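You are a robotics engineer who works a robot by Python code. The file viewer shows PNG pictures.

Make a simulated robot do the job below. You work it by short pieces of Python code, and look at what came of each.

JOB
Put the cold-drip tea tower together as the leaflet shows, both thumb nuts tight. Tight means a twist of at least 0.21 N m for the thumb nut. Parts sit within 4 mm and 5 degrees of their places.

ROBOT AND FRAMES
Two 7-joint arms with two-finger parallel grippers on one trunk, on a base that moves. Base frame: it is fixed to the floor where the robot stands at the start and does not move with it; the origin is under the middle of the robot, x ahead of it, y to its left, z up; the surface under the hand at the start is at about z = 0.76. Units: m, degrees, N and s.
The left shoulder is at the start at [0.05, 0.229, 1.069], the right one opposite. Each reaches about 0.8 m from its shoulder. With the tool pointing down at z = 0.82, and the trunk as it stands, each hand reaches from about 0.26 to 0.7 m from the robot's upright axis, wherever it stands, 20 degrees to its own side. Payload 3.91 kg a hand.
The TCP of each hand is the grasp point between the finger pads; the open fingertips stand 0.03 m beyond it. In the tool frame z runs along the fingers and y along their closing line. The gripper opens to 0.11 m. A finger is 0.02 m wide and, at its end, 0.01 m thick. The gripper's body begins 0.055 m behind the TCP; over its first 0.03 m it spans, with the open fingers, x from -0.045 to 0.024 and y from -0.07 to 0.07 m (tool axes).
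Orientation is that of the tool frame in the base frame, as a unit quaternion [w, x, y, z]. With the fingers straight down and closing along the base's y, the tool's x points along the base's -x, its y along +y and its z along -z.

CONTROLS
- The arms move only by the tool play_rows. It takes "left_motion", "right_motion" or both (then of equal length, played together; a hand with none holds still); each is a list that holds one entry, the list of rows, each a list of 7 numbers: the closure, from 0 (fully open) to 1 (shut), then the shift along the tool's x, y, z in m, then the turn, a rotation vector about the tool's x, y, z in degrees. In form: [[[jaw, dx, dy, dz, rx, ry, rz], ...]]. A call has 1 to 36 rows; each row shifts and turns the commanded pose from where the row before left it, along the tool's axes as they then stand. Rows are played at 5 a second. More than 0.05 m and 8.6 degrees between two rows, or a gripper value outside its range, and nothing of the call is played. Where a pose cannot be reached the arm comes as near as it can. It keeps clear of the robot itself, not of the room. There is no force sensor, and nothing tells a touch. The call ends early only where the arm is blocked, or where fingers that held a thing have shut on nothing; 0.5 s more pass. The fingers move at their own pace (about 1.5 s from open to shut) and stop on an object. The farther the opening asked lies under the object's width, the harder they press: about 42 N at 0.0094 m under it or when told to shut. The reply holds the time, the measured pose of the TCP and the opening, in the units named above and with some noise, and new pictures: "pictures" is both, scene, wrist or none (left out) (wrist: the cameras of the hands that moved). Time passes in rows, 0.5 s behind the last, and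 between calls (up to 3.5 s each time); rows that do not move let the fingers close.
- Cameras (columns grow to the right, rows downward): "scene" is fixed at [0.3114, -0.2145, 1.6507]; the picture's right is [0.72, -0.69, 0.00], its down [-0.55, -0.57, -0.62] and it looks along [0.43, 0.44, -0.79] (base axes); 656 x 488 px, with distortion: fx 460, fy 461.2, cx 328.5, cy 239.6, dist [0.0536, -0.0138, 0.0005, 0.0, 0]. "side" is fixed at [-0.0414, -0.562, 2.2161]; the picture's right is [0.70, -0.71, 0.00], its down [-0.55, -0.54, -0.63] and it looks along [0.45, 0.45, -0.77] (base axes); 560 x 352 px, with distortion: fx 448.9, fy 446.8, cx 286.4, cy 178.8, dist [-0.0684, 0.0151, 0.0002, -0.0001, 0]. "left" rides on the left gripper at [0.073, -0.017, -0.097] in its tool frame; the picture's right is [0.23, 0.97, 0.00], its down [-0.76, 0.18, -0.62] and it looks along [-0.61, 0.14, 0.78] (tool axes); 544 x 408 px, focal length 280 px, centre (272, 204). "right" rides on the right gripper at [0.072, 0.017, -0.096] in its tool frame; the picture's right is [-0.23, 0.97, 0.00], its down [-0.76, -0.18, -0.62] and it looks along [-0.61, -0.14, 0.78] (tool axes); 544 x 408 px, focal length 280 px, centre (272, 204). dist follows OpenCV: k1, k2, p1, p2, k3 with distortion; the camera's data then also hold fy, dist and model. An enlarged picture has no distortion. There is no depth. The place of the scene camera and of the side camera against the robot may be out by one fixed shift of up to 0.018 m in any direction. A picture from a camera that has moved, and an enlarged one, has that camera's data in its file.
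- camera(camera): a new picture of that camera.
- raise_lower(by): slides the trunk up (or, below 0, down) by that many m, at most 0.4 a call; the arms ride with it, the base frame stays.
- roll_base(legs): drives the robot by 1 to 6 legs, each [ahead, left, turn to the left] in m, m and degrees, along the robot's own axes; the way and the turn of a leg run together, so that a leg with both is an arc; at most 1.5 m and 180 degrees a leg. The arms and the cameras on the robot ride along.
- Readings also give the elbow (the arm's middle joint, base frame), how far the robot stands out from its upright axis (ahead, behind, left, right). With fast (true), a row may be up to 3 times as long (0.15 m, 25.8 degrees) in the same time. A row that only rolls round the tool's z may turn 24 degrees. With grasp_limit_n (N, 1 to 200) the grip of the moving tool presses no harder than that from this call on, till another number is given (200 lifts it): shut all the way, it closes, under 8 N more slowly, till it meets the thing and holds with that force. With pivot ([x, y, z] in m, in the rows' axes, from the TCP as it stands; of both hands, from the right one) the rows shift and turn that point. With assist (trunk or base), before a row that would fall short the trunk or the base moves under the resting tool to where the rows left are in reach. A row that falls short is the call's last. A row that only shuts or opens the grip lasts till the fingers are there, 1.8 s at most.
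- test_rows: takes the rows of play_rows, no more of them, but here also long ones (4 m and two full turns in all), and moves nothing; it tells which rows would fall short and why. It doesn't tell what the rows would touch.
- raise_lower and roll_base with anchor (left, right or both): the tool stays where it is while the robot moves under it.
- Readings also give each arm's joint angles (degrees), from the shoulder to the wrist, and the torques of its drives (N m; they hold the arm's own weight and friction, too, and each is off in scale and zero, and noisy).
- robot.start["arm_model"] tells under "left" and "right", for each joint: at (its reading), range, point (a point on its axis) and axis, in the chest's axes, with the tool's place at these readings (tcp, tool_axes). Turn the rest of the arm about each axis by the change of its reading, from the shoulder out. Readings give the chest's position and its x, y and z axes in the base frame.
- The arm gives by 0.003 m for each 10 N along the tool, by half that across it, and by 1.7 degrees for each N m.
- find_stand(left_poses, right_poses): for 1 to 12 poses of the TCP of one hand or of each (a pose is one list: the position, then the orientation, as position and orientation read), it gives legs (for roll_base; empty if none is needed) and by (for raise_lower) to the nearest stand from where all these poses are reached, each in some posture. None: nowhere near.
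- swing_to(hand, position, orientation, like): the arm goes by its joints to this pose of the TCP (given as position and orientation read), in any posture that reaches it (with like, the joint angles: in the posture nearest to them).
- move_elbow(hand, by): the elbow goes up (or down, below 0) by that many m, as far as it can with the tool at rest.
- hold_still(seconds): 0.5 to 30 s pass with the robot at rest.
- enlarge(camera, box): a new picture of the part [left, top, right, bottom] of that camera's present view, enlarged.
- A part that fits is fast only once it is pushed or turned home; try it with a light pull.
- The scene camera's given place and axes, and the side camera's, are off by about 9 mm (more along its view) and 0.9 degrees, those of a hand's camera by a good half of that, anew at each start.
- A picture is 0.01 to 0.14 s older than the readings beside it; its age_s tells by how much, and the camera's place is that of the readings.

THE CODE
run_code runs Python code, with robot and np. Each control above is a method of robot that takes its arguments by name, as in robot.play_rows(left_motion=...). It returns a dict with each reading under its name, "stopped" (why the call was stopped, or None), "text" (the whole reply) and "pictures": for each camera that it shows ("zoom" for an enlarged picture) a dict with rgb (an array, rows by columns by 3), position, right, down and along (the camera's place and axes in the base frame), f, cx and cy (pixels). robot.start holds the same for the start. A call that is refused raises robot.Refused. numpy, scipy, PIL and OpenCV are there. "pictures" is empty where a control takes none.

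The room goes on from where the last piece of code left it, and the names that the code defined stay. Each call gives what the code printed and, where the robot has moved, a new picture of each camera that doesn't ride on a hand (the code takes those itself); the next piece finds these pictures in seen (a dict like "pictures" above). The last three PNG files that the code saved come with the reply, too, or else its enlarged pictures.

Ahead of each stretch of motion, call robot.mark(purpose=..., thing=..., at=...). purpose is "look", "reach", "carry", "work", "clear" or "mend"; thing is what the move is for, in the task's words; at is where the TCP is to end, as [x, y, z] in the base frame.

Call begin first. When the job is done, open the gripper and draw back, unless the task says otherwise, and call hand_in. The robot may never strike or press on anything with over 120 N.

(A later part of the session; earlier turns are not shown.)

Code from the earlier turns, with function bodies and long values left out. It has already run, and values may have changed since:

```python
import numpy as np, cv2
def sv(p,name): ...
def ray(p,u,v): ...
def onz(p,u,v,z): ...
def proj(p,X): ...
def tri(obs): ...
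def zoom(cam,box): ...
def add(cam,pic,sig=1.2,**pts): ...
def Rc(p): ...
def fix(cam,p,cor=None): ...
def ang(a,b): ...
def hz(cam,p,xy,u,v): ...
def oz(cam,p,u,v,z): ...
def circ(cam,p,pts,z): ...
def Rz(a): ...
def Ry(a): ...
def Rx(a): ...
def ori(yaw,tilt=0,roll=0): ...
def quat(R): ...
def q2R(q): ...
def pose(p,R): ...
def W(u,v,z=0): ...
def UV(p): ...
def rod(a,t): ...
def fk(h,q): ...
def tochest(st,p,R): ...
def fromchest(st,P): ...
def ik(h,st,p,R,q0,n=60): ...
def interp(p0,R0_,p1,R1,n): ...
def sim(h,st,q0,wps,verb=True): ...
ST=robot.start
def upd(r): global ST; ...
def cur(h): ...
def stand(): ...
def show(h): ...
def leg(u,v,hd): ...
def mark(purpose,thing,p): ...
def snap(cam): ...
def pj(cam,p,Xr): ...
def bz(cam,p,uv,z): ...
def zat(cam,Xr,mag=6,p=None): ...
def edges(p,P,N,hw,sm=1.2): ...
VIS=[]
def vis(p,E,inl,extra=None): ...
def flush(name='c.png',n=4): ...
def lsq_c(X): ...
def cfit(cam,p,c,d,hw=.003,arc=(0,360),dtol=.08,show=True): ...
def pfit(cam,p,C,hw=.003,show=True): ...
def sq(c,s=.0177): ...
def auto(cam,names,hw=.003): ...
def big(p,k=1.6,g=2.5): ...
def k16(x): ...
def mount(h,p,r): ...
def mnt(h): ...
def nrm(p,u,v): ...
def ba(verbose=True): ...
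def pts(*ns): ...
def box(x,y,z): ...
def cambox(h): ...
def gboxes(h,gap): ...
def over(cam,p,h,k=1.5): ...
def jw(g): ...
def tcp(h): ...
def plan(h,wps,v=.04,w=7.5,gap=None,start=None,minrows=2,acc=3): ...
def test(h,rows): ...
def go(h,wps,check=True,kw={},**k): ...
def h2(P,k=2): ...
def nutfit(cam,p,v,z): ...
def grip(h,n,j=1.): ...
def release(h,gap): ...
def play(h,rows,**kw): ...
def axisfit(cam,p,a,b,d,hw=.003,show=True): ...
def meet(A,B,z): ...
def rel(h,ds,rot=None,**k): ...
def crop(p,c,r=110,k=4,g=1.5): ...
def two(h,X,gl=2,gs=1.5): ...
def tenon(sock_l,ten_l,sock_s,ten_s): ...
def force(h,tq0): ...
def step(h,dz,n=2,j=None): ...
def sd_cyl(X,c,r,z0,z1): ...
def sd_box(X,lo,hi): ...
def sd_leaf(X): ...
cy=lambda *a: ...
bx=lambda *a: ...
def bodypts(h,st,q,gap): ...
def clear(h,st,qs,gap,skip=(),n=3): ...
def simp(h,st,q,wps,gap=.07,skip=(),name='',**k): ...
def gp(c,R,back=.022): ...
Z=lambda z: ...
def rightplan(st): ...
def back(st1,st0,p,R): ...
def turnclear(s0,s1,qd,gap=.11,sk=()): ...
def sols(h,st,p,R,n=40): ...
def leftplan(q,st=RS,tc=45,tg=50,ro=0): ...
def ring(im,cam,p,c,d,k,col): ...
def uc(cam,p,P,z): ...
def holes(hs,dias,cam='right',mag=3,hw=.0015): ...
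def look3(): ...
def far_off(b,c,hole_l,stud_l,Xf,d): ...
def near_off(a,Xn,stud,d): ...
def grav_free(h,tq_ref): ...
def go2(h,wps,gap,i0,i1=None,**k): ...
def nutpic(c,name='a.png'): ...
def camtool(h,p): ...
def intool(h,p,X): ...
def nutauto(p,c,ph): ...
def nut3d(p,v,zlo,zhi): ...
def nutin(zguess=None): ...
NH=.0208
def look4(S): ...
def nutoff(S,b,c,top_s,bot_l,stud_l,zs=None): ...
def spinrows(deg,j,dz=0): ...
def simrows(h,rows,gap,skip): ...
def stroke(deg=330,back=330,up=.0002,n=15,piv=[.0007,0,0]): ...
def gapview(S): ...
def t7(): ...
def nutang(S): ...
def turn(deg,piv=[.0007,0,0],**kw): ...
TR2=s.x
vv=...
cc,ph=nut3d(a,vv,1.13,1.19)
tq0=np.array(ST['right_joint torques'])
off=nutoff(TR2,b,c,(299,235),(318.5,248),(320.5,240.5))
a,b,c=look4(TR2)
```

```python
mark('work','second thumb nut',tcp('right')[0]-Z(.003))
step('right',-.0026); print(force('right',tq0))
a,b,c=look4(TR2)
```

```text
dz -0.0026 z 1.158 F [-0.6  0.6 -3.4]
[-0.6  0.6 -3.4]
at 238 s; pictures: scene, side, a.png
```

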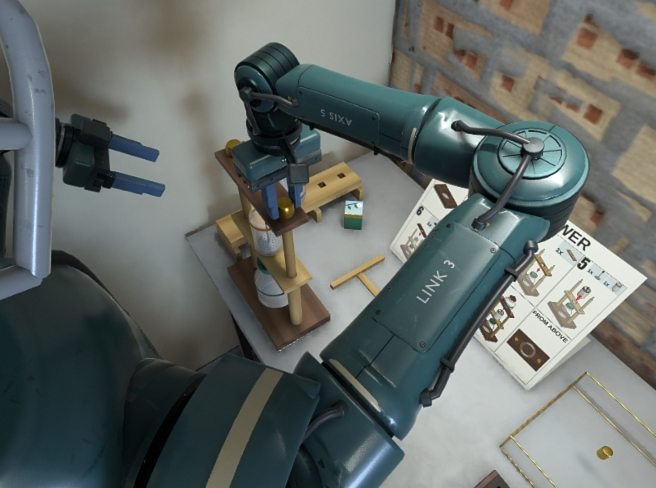

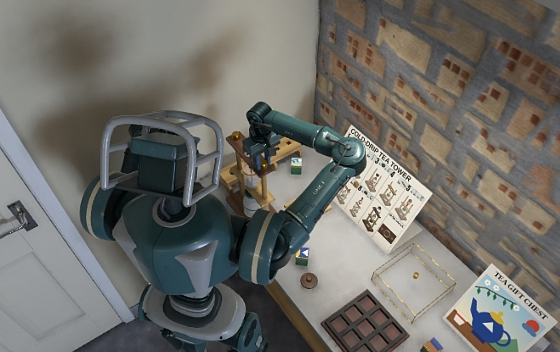

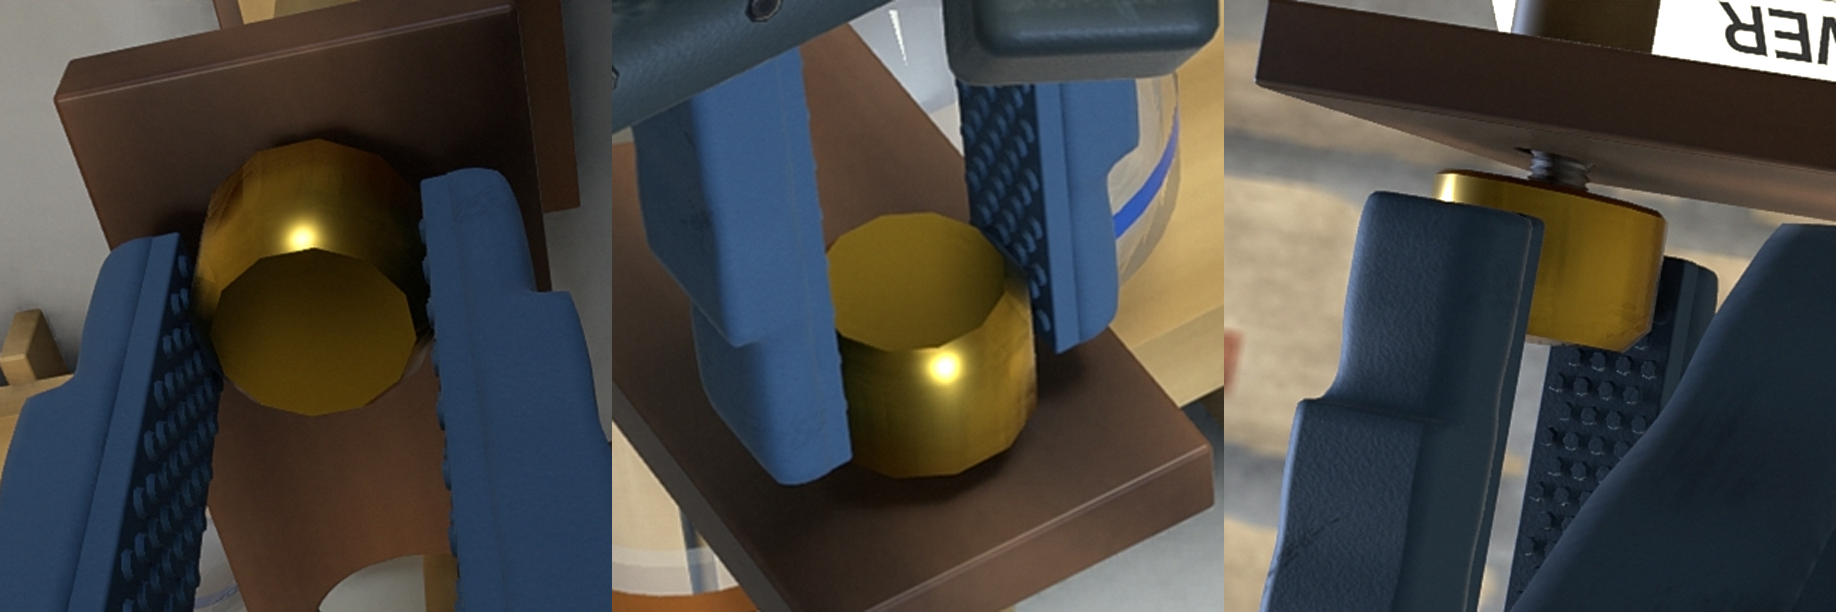

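```python
PV=[.0011,0,0]
rows=spinrows(330,1.,.00125*330/360+.0002)
print(test('right',rows)[:200])
play('right',rows,pivot=PV); show('right'); print(force('right',tq0))
a,b,c=look4(TR2); gapview(TR2);
```

```text
every row is in reach
t 241.5 stop None right p [0.5495 0.2752 1.1568] z [ 0.0016  0.0037 -1.    ] yaw 121.92 gap 0.0285 
  q [135.2, 13.9, -134.3, 102.7, -46.7, 59.0, 154.4] tq [7.14, -0.09, 4.58, -4.47, -0.17, 0.02, 0.06] elbow [0.562 0.01  1.488] stand [ 0.169  0.071 37.7    1.284]
[ 4.3 -0.5 -5.8]
at 241 s; pictures: scene, side, a.png, b.png
```

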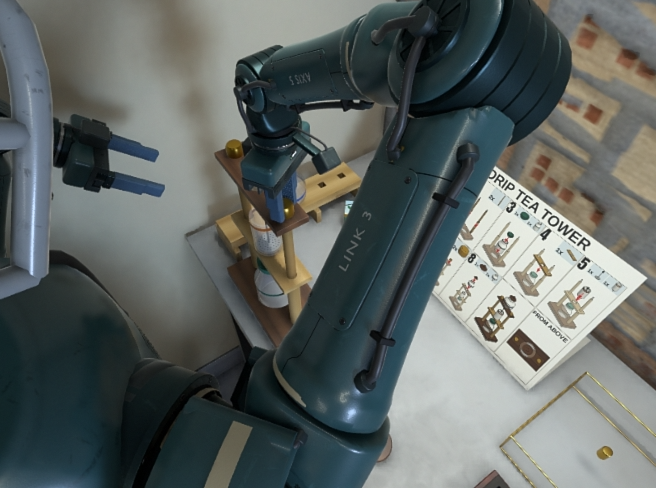

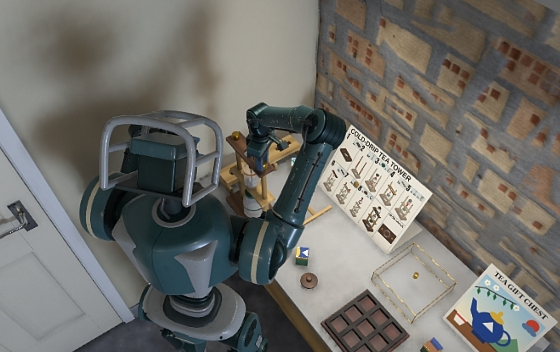

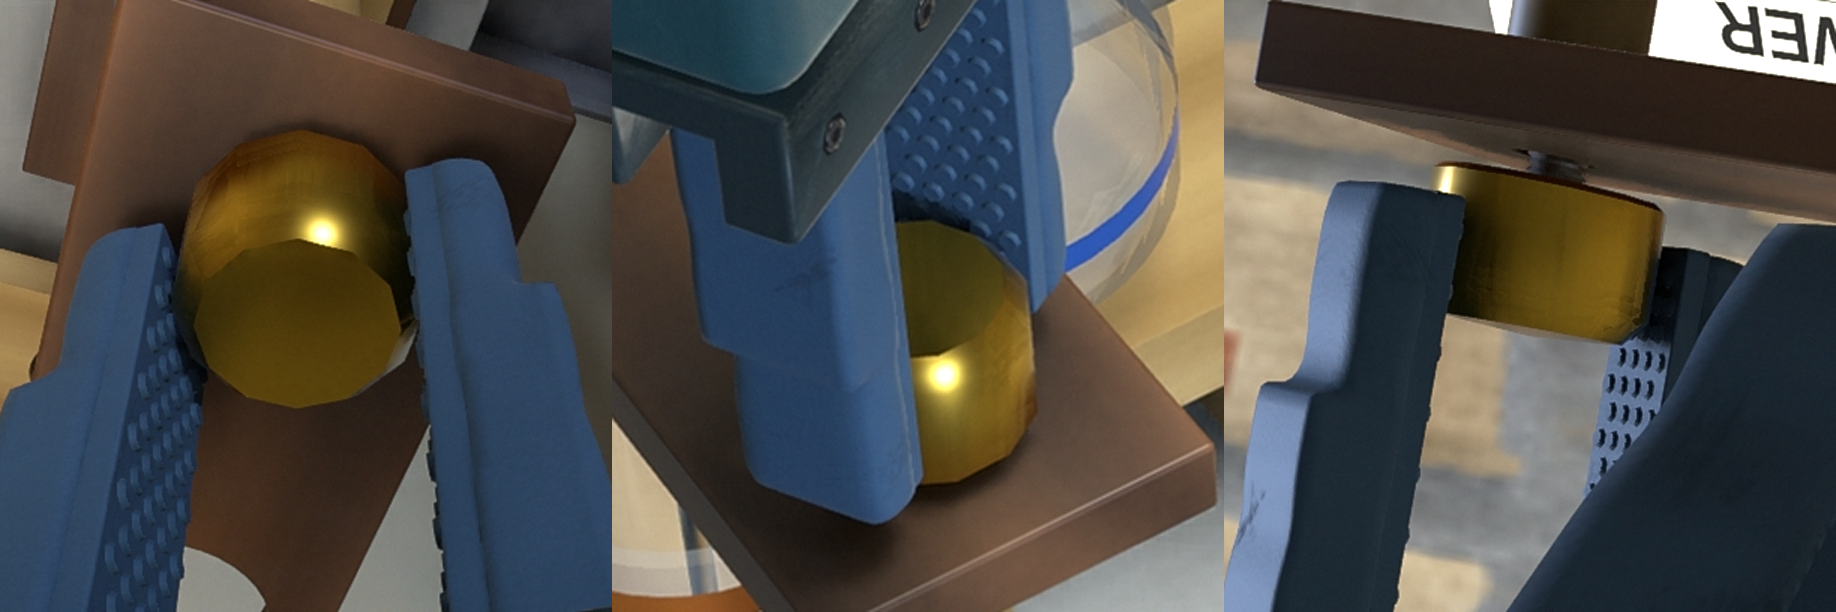

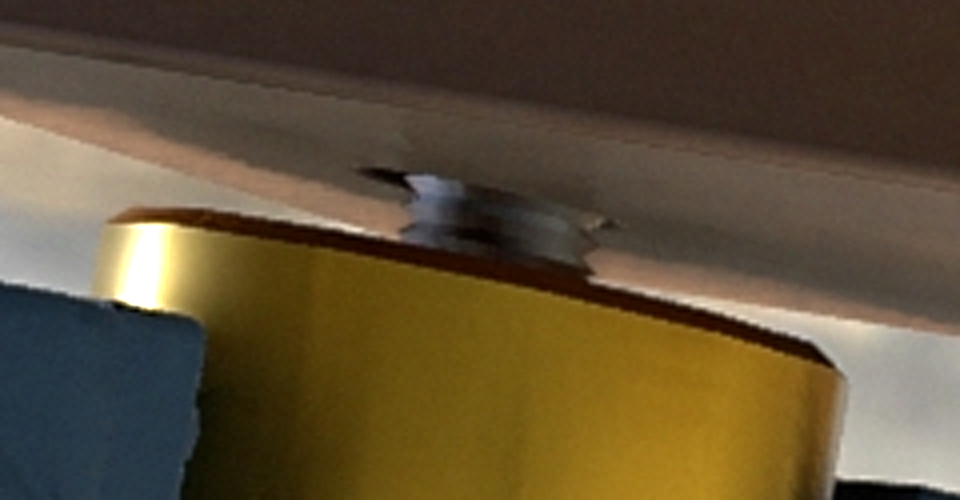

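```python
stroke(300,300,up=.0006,piv=PV)
stroke(300,300,up=.0001,piv=PV)
print(t7()); a,b,c=look4(TR2); gapview(TR2);
```

```text
t 249.1 stop None right p [0.5481 0.2757 1.1551] z [ 0.0016  0.0036 -1.    ] yaw 121.6 gap 0.0289 
  q [133.9, 14.9, -132.7, 102.8, -48.7, 60.1, 156.0] tq [8.04, 0.24, 4.44, -4.43, -0.09, -0.13, 0.03] elbow [0.571 0.009 1.48 ] stand [ 0.169  0.071 37.7    1.282]
t 256.8 stop None right p [0.5479 0.2754 1.1521] z [ 0.0008  0.0018 -1.    ] yaw 121.92 gap 0.0289 
  q [133.1, 15.3, -132.1, 102.9, -49.8, 60.3, 156.4] tq [8.11, -0.04, 4.69, -3.68, 0.01, -0.08, 0.05] elbow [0.571 0.007 1.477] stand [ 0.168  0.07  37.7    1.282]
0.05
at 257 s; pictures: scene, side, a.png, b.png
```

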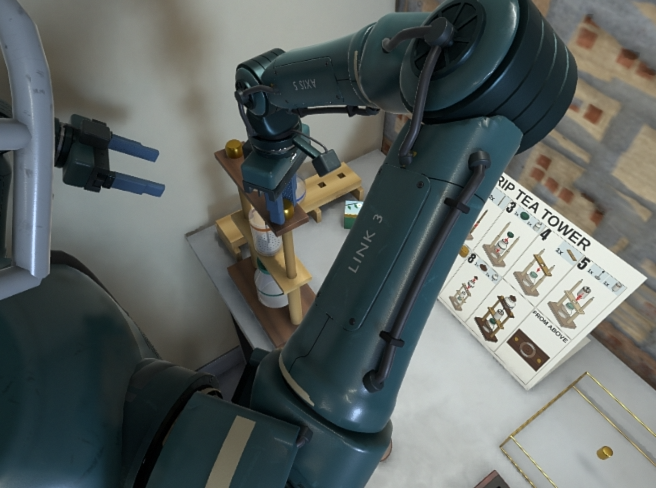

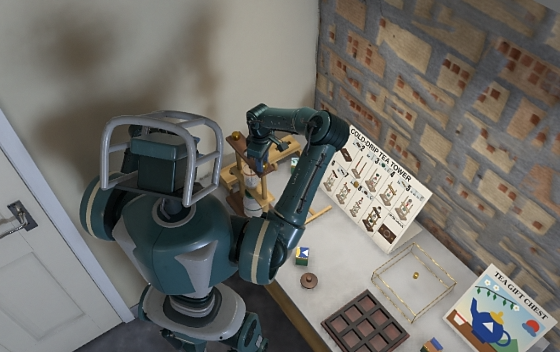

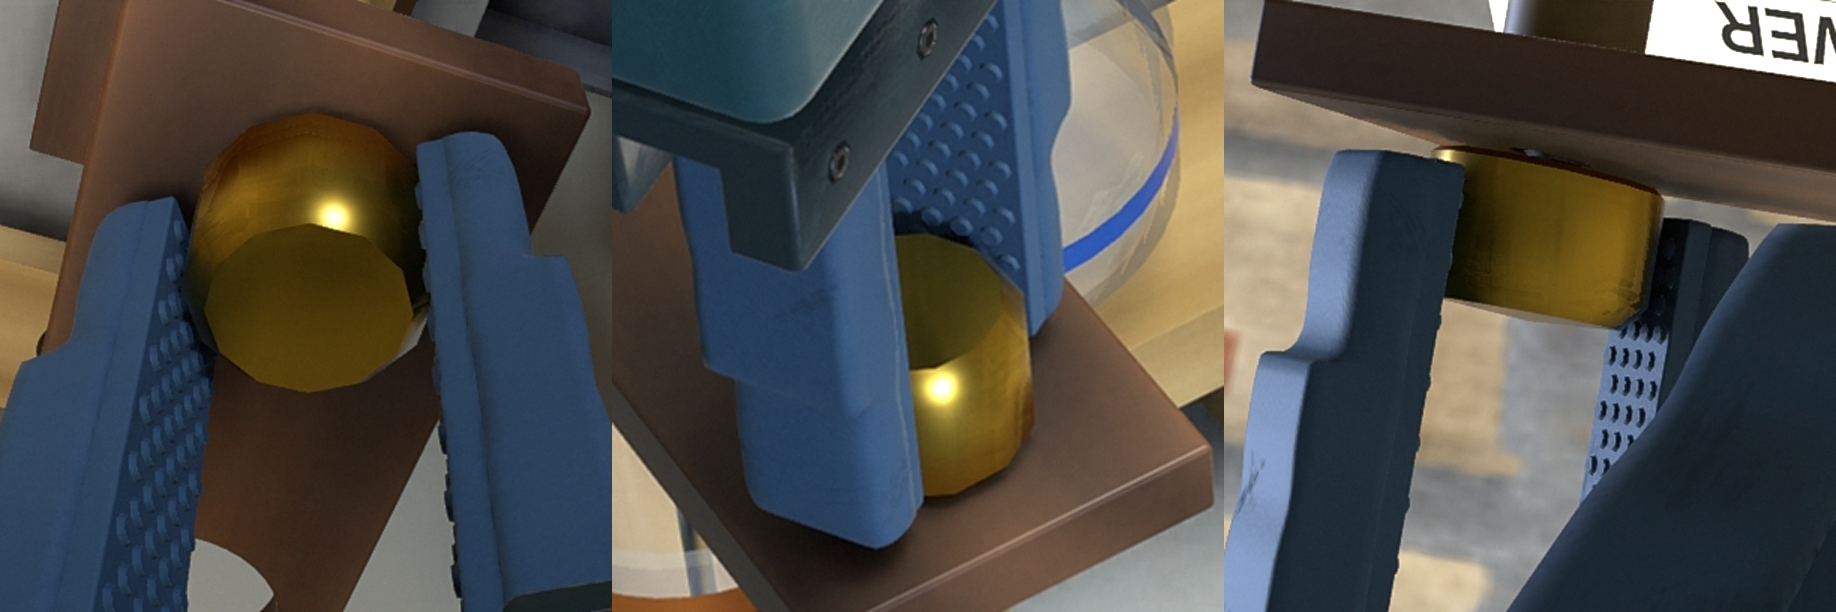

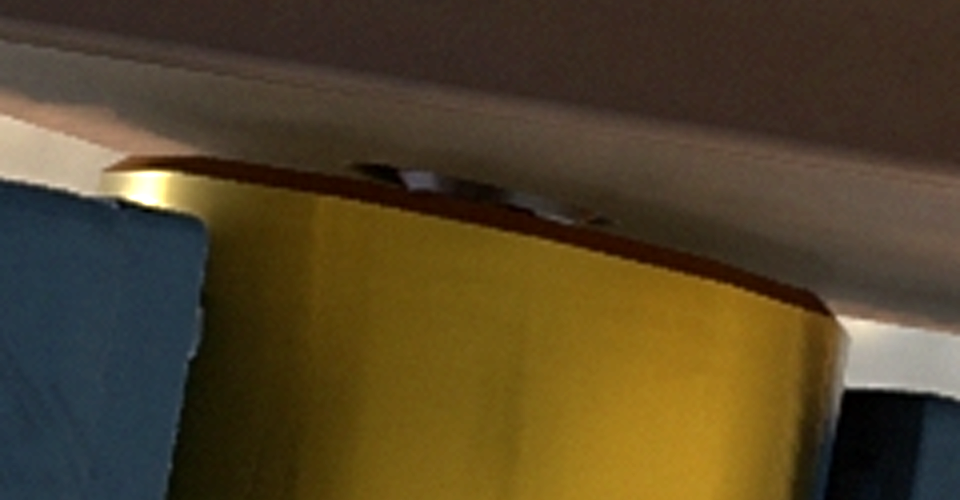

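```python
vv=np.array([(310,223),(364,234),(402,267),(413,311),(399,355),(361,383),(307,392),(255,380),(218,346),(206,301),(220,260),(257,231)],float)
cc,ph=nut3d(a,vv,1.12,1.19); e=intool('right',a,cc); print(cc,e)
try:
    e,an,p=nutin(e); print(e,an)
except Exception as ex: print('fail',ex)
VIS.clear()
```

```text
[0.5491 0.2748 1.14  ] [0.0012 0.     0.0117]
[ 0.0012 -0.0001  0.0116] 0.2
at 257 s; pictures: 1235_zoom.png
```

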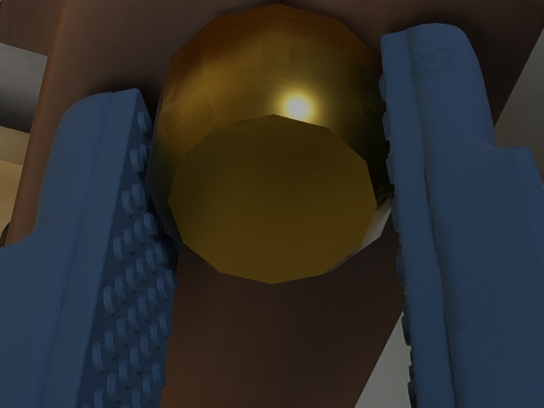

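```python
stroke(300,300,up=.0025,piv=PV)
print(t7(),nutang(TR2)); a,b,c=look4(TR2); gapview(TR2);
```

```text
t 264.9 stop None right p [0.5493 0.2746 1.1543] z [ 0.0016  0.0036 -1.    ] yaw 121.6 gap 0.0289 
  q [133.0, 15.4, -131.8, 102.8, -49.8, 60.6, 156.6] tq [8.5, 0.26, 6.07, -5.03, -0.05, 0.28, -0.06] elbow [0.573 0.006 1.48 ] stand [ 0.169  0.07  37.7    1.282]
-0.06 (np.float64(1.8), np.float64(0.0), 225)
at 265 s; pictures: scene, side, a.png, b.png
```

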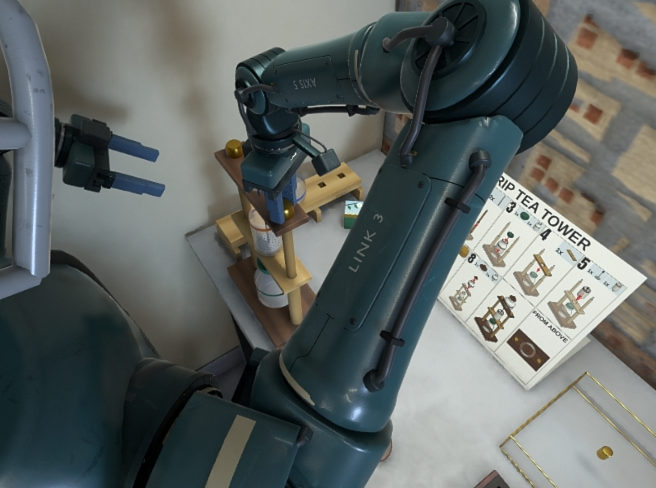

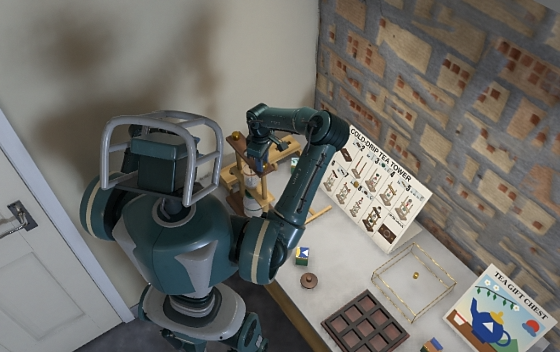

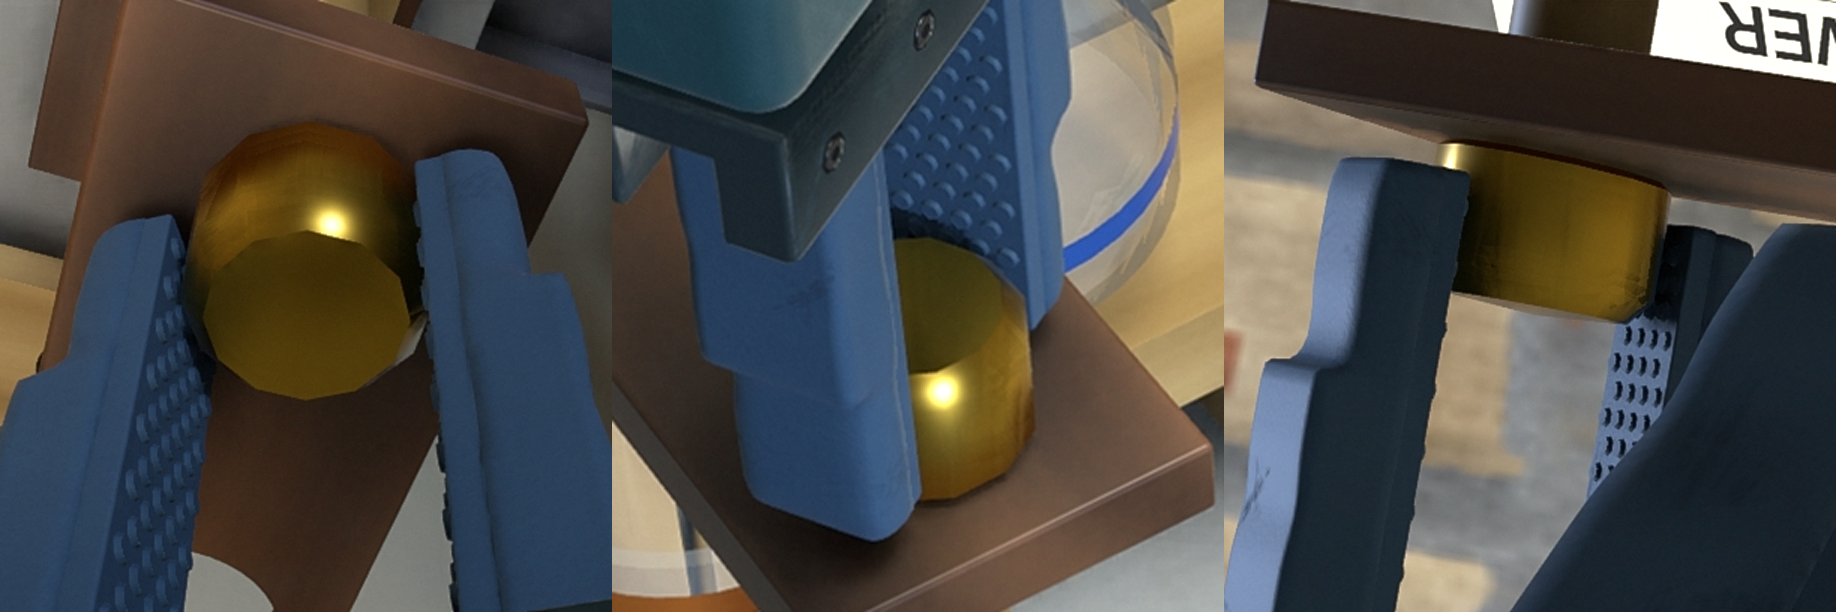

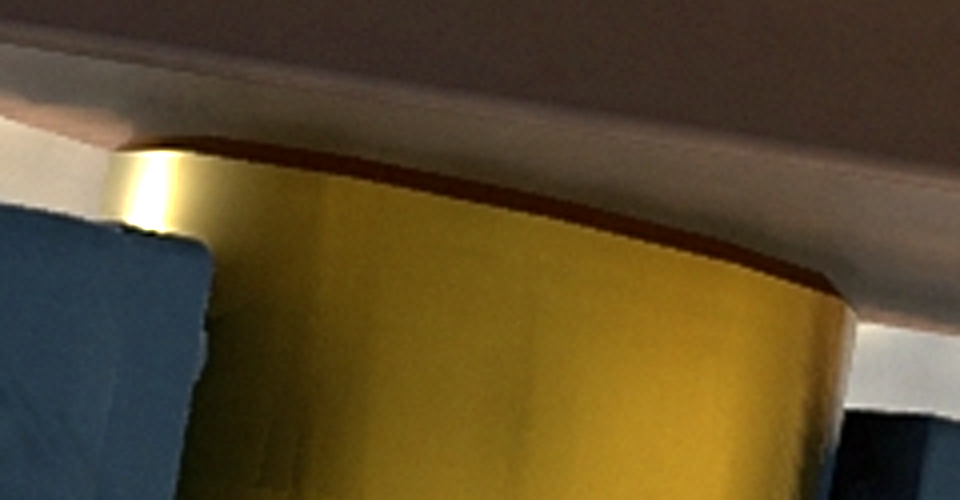

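```python
stroke(222,300,up=-.0005,piv=PV)
print(t7(),nutang(TR2)); a,b,c=look4(TR2); gapview(TR2);
```

```text
t 271.9 stop None right p [0.549  0.2739 1.1537] z [ 0.0039  0.001  -1.    ] yaw -159.56 gap 0.0289 
  q [123.2, 22.3, -119.0, 103.1, -62.0, 70.6, 85.2] tq [9.14, 0.61, 6.84, -3.81, -0.07, -0.04, 0.16] elbow [ 0.609 -0.007  1.433] stand [ 0.169  0.071 37.7    1.282]
0.16 (np.float64(23.6), np.float64(3.0), 189)
at 272 s; pictures: scene, side, a.png, b.png
```

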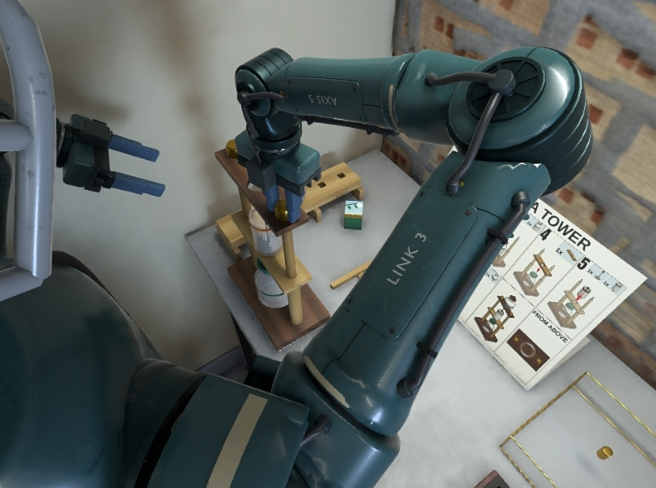

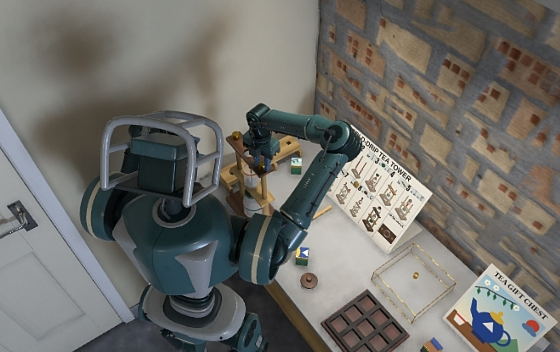

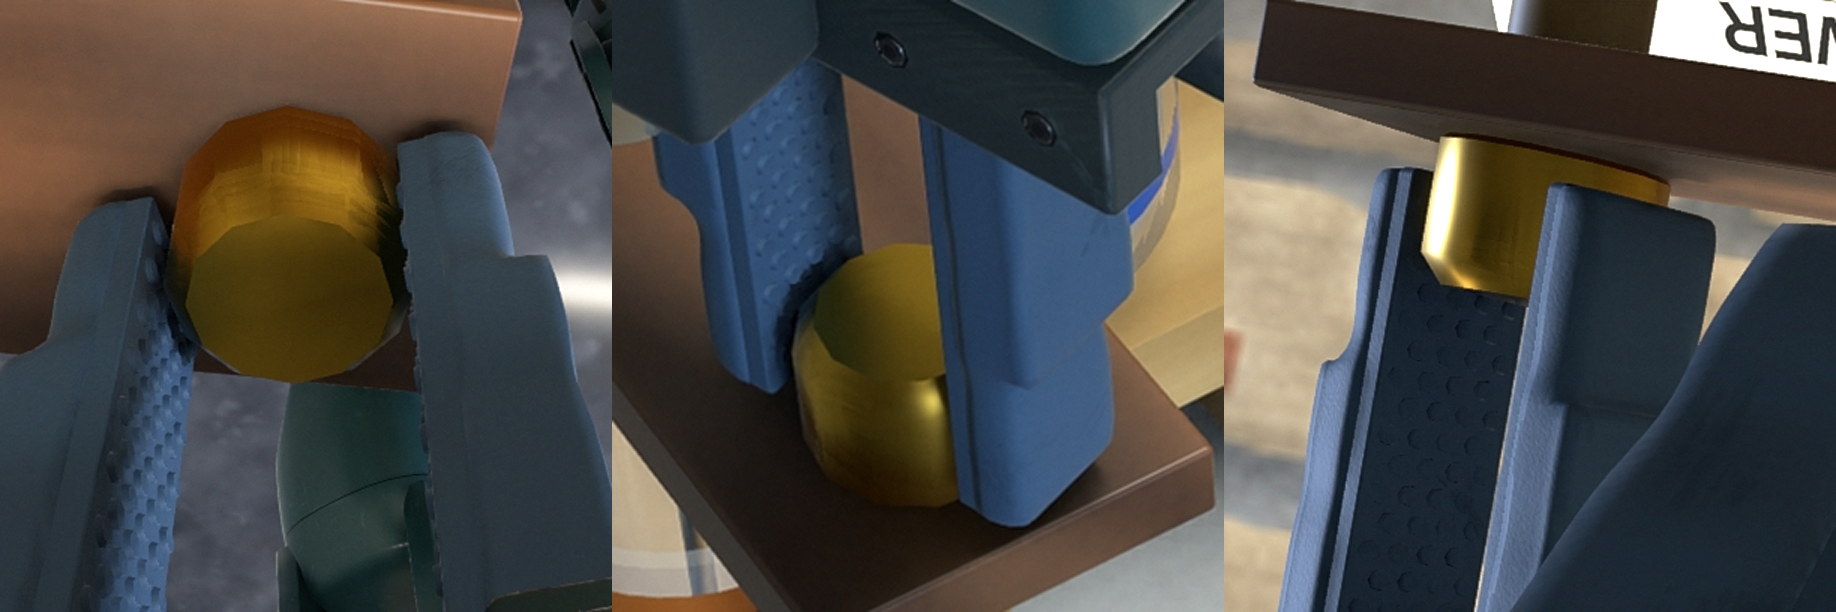

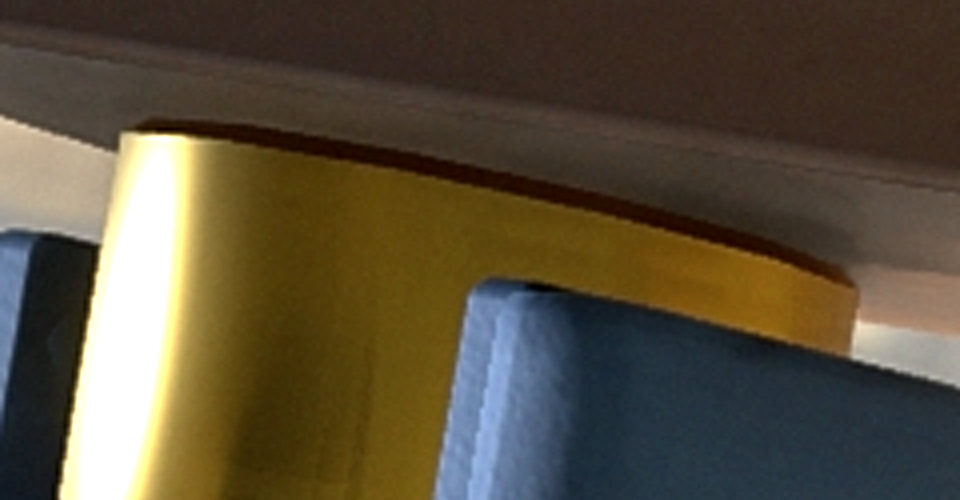

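```python
turn(18,piv=PV,grasp_limit_n=28)
show('right')
```

```text
turned 18 j7 102.3 torque 0.2 gap 0.0299 nut angle, vs pads (np.float64(18.7), np.float64(-13.7), 217)
t 273.0 stop None right p [0.5488 0.2741 1.1536] z [ 0.002   0.0002 -1.    ] yaw -177.57 gap 0.0299 
  q [124.9, 21.3, -121.2, 103.0, -60.3, 68.9, 102.3] tq [9.3, -0.05, 6.48, -4.52, 0.02, -0.11, 0.2] elbow [ 0.602 -0.004  1.441] stand [ 0.169  0.071 37.7    1.282]
at 273 s; pictures: scene, side, 1271_zoom.png
```

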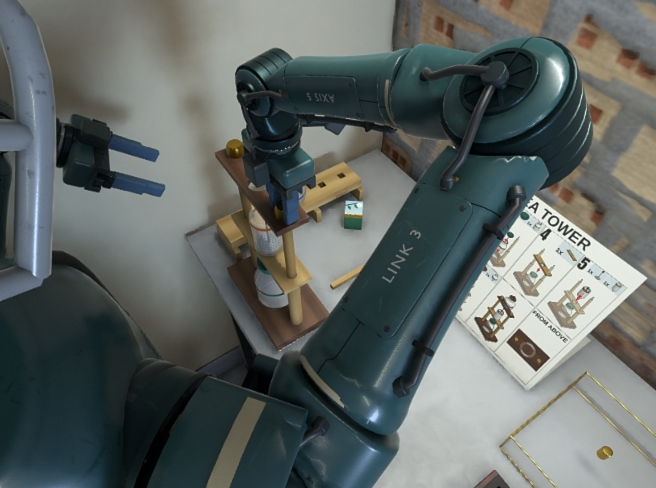

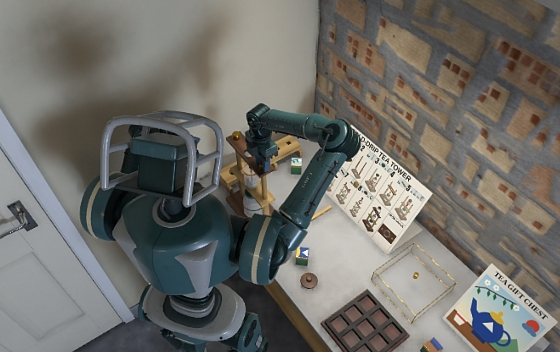

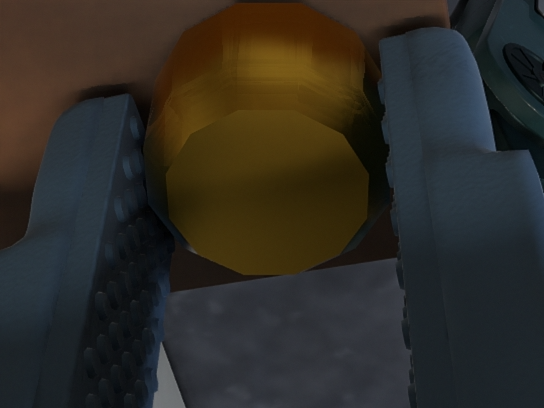

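```python
turn(18.5,piv=PV)
show('right')
```

```text
turned 18.5 j7 119.2 torque 0.34 gap 0.0292 nut angle, vs pads (np.float64(17.6), np.float64(3.4), 201)
t 273.9 stop None right p [0.5478 0.2741 1.153 ] z [ 0.002  -0.0001 -1.    ] yaw 164.23 gap 0.0292 
  q [127.4, 19.7, -124.3, 103.0, -57.6, 66.5, 119.2] tq [9.26, -0.01, 6.34, -4.99, 0.09, -0.27, 0.34] elbow [ 0.597 -0.005  1.452] stand [ 0.169  0.071 37.7    1.282]
at 274 s; pictures: scene, side, 1278_zoom.png
```

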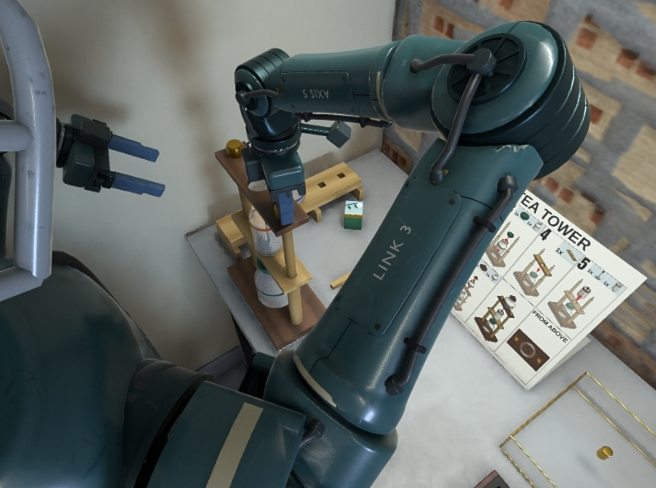

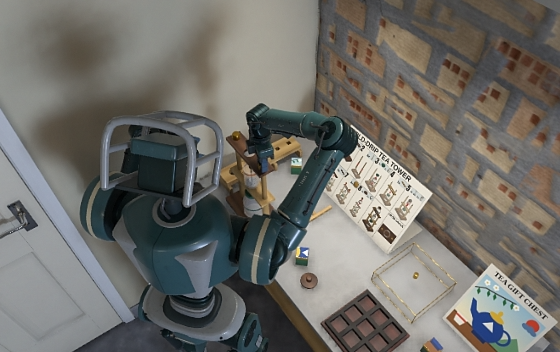

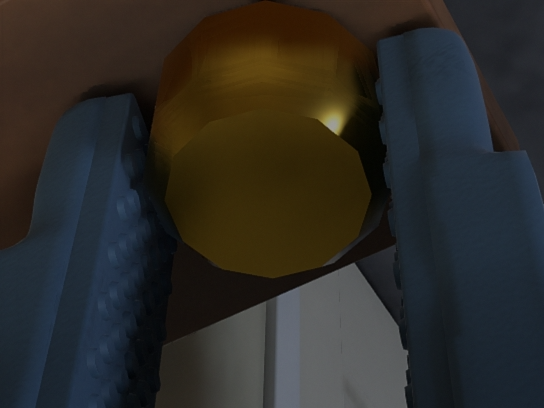

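```python
p1=zoom('scene',[440,250,525,314]); p2=zoom('scene',[462,288,562,376]); p3=zat('scene',np.array([.6875,.549,.87]),6); p4=zat('side',np.array([.6875,.549,.87]),6)
sv(big(p1,2,1.0),'a.png'); sv(big(p2,2,1.0),'b.png'); p5=zat('left',np.array([.6875,.549,.88]),4); sv(big(p5,2,1.5),'c.png')
```

```text
at 274 s; pictures: a.png, b.png, c.png
```

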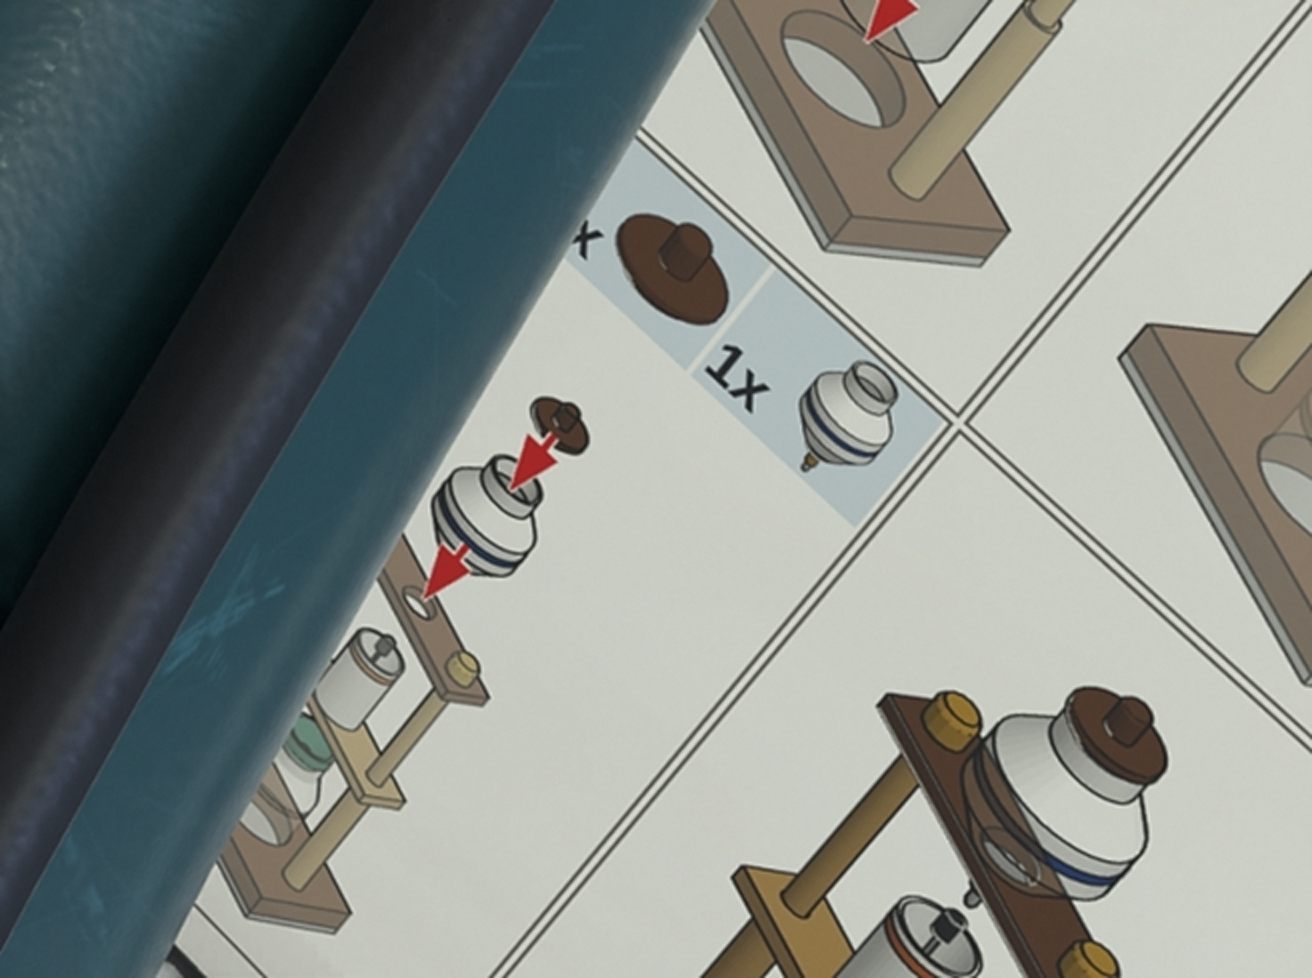

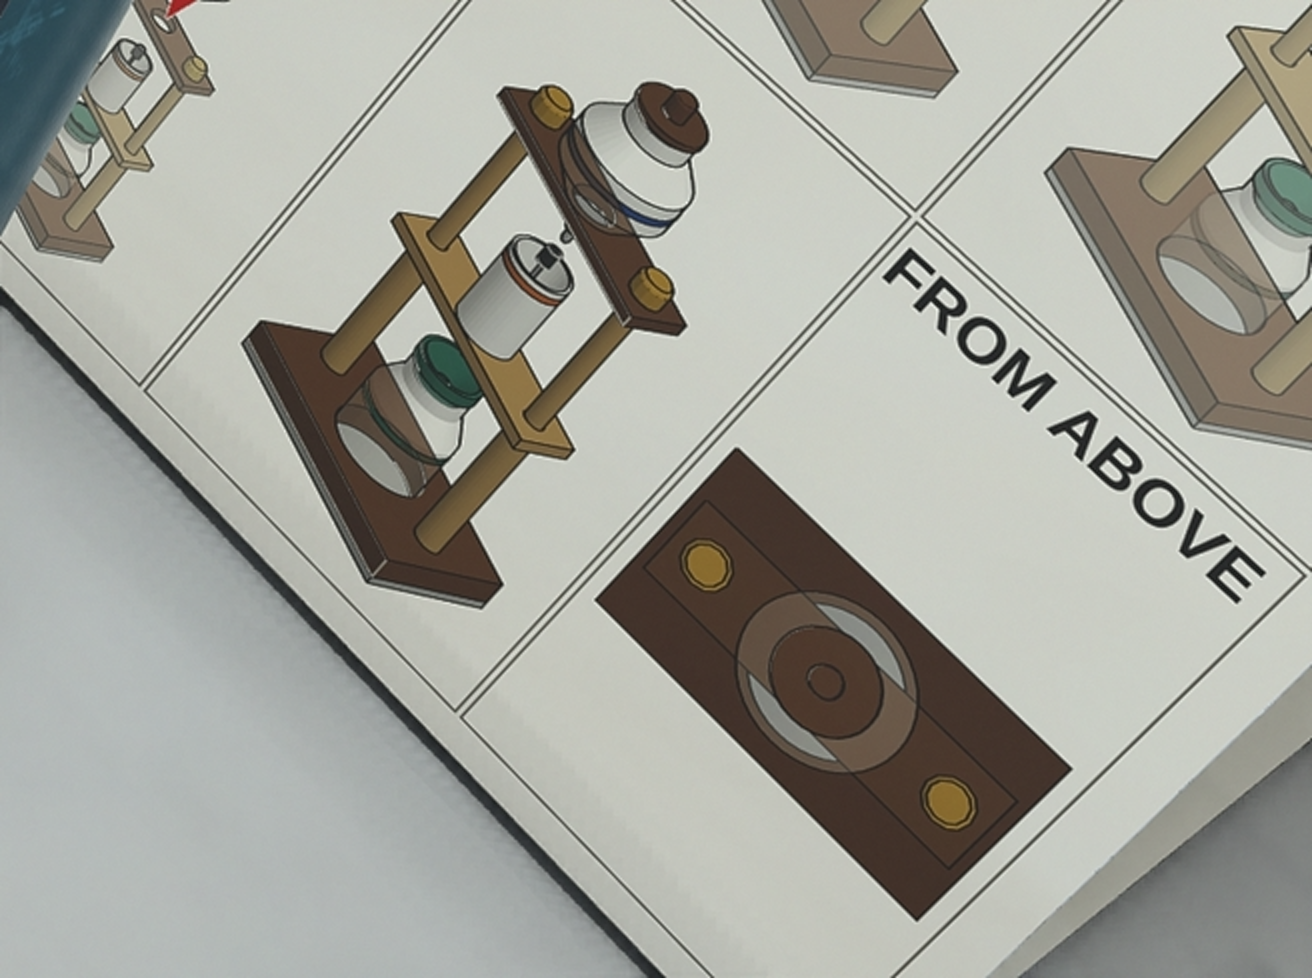

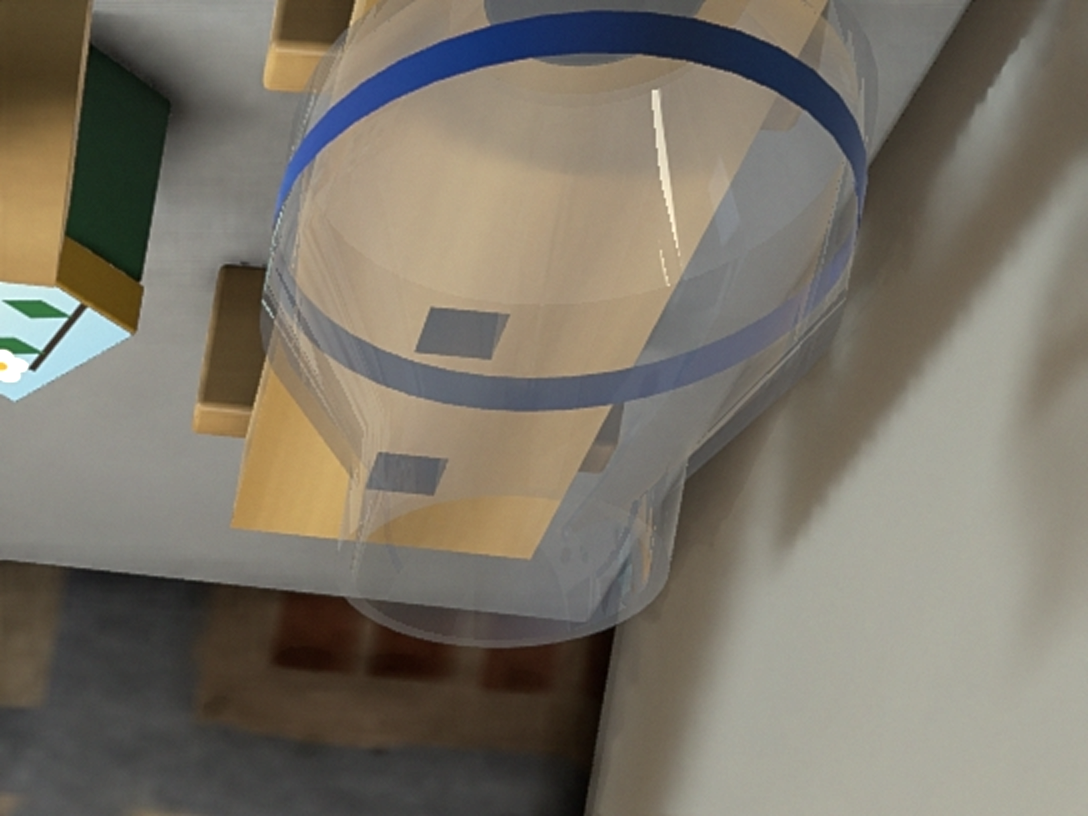

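```python
SK=['car0','cup0','filt0','plates','nutA','nutB','globe1']
q0=np.array(ST['right_joint angles']); t0,R0_=tcp('right')
LD=np.array([.545,-.005,.80])
for yw in (165,185):
    Rl=ori(yw)
    q1=simp('right',stand(),q0,[(t0+Z(.035),R0_),((.56,.17,1.175),None),((.555,.03,1.0),Rl),((LD[0],LD[1],.85),Rl)],.044,SK+['top','postR','lid0'],'tolid')
    q2=simp('right',stand(),q1,[(LD,Rl)],.044,SK+['lid0'],'down')
    q3=simp('right',stand(),q2,[(LD+Z(.07),Rl),((.585,.06,1.1),Rl),((.61,.17,1.28),Rl)],.02,SK+['lid0'],'wait')
    q4=simp('right',stand(),q3,[((.57,.30,1.305),Rl),((.549,.358,1.295),Rl),((.549,.358,1.26),Rl)],.02,SK+['lid0'],'top')
    cam=np.array([.61,.17,1.28])+Rl@[.072,.017,-.096]; d=Rl.T@(np.array([.549,.358,1.118])-cam)
    print('hole px',272+280*(d@[-.23,.97,0])/(d@[-.61,-.14,.78]),204+280*(d@[-.76,-.18,-.62])/(d@[-.61,-.14,.78]))
ql=np.array(ST['left_joint angles']); GN=np.array([.6875,.549,.925])
for tl in (55,):
    Rg=ori(0,tl); g=gp(GN,Rg,.02)
    a1=simp('left',stand(),ql,[((.46,.545,1.06),Rg),(g+[-.07,0,.05],Rg)],.078,SK+['globe0'],'appr')
    a2=simp('left',stand(),a1,[(g,Rg)],.078,SK+['globe0'],'grasp')
    tg=g+np.array([.549-.6875,.358-.549,1.118-.825])
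    a3=simp('left',stand(),a2,[(g+Z(.07),Rg),((.62,.55,1.2),Rg),((.55,.54,1.30),Rg),(tg+Z(.075),Rg)],.056,SK+['globe0'],'carry')
    a4=simp('left',stand(),a3,[(tg,Rg)],.056,SK+['globe0'],'down'); print(g,tg)
```

```text
tolid   n16 err 0.0001 [  87   61 -146  124 -134   46  135] elb [ 0.64 -0.19  1.26] [(0.027, 'box2', 'finger'), (0.098, 'cup1', 'finger'), (0.124, 'postL', 'finger')]
down    n4 err 0.0000 [  77   55 -143  115 -139   41  140] elb [ 0.64 -0.17  1.23] [(0.022, 'box2', 'finger'), (0.094, 'table', 'body'), (0.133, 'chest', 'cam')]
wait    n16 err 0.0001 [ 137   42 -115  104  -56   91  107] elb [ 0.6  -0.13  1.45] [(0.035, 'box2', 'finger'), (0.103, 'table', 'body'), (0.115, 'top', 'finger')]
top     n9 err 0.0001 [ 126    8 -112   74  -52   86  111] elb [0.57 0.06 1.46] [(0.09, 'top', 'finger'), (0.112, 'postL', 'finger'), (0.112, 'postR', 'finger')]
hole px 158.77794582687415 211.84578212737074
tolid   n16 err 0.0001 [  87   61 -146  124 -134   46  115] elb [ 0.64 -0.19  1.26] [(0.026, 'box2', 'finger'), (0.098, 'cup1', 'finger'), (0.124, 'postL', 'finger')]
down    n4 err 0.0000 [  77   55 -143  115 -139   41  120] elb [ 0.64 -0.17  1.23] [(0.021, 'box2', 'finger'), (0.094, 'table', 'body'), (0.143, 'chest', 'cam')]
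wait    n16 err 0.0001 [ 137   42 -115  104  -56   91   87] elb [ 0.6  -0.13  1.45] [(0.033, 'box2', 'finger'), (0.103, 'table', 'body'), (0.116, 'top', 'finger')]
top     n9 err 0.0001 [ 126    8 -112   74  -52   86   91] elb [0.57 0.06 1.46] [(0.09, 'top', 'finger'), (0.113, 'postL', 'finger'), (0.113, 'postR', 'finger')]
hole px 108.08653116442784 172.6359674078021
appr    n10 err 0.0001 [ 30   5 -10  78  37 -59 -32] elb [0.19 0.41 1.02] [(0.038, 'shelf', 'finger'), (0.04, 'postL', 'finger'), (0.041, 'wall', 'finger')]
grasp   n5 err 0.0001 [ 42  -2 -12  49  40 -44 -42] elb [0.25 0.41 1.06] [(0.033, 'shelf', 'body'), (0.041, 'postL', 'finger'), (0.041, 'wall', 'finger')]
carry   n17 err 0.0001 [  56   -6  -22  119   27 -114   13] elb [0.3  0.41 1.13] [(0.03, 'top', 'body'), (0.036, 'shelf', 'body'), (0.042, 'wall', 'body')]
down    n5 err 0.0000 [  43   -2  -26  124   24 -104   11] elb [0.26 0.41 1.07] [(0.063, 'top', 'finger'), (0.081, 'postL', 'finger'), (0.081, 'postR', 'finger')]
[0.6711 0.549  0.9365] [0.5326 0.358  1.2295]
at 274 s; pictures: none, as the robot has not moved
```

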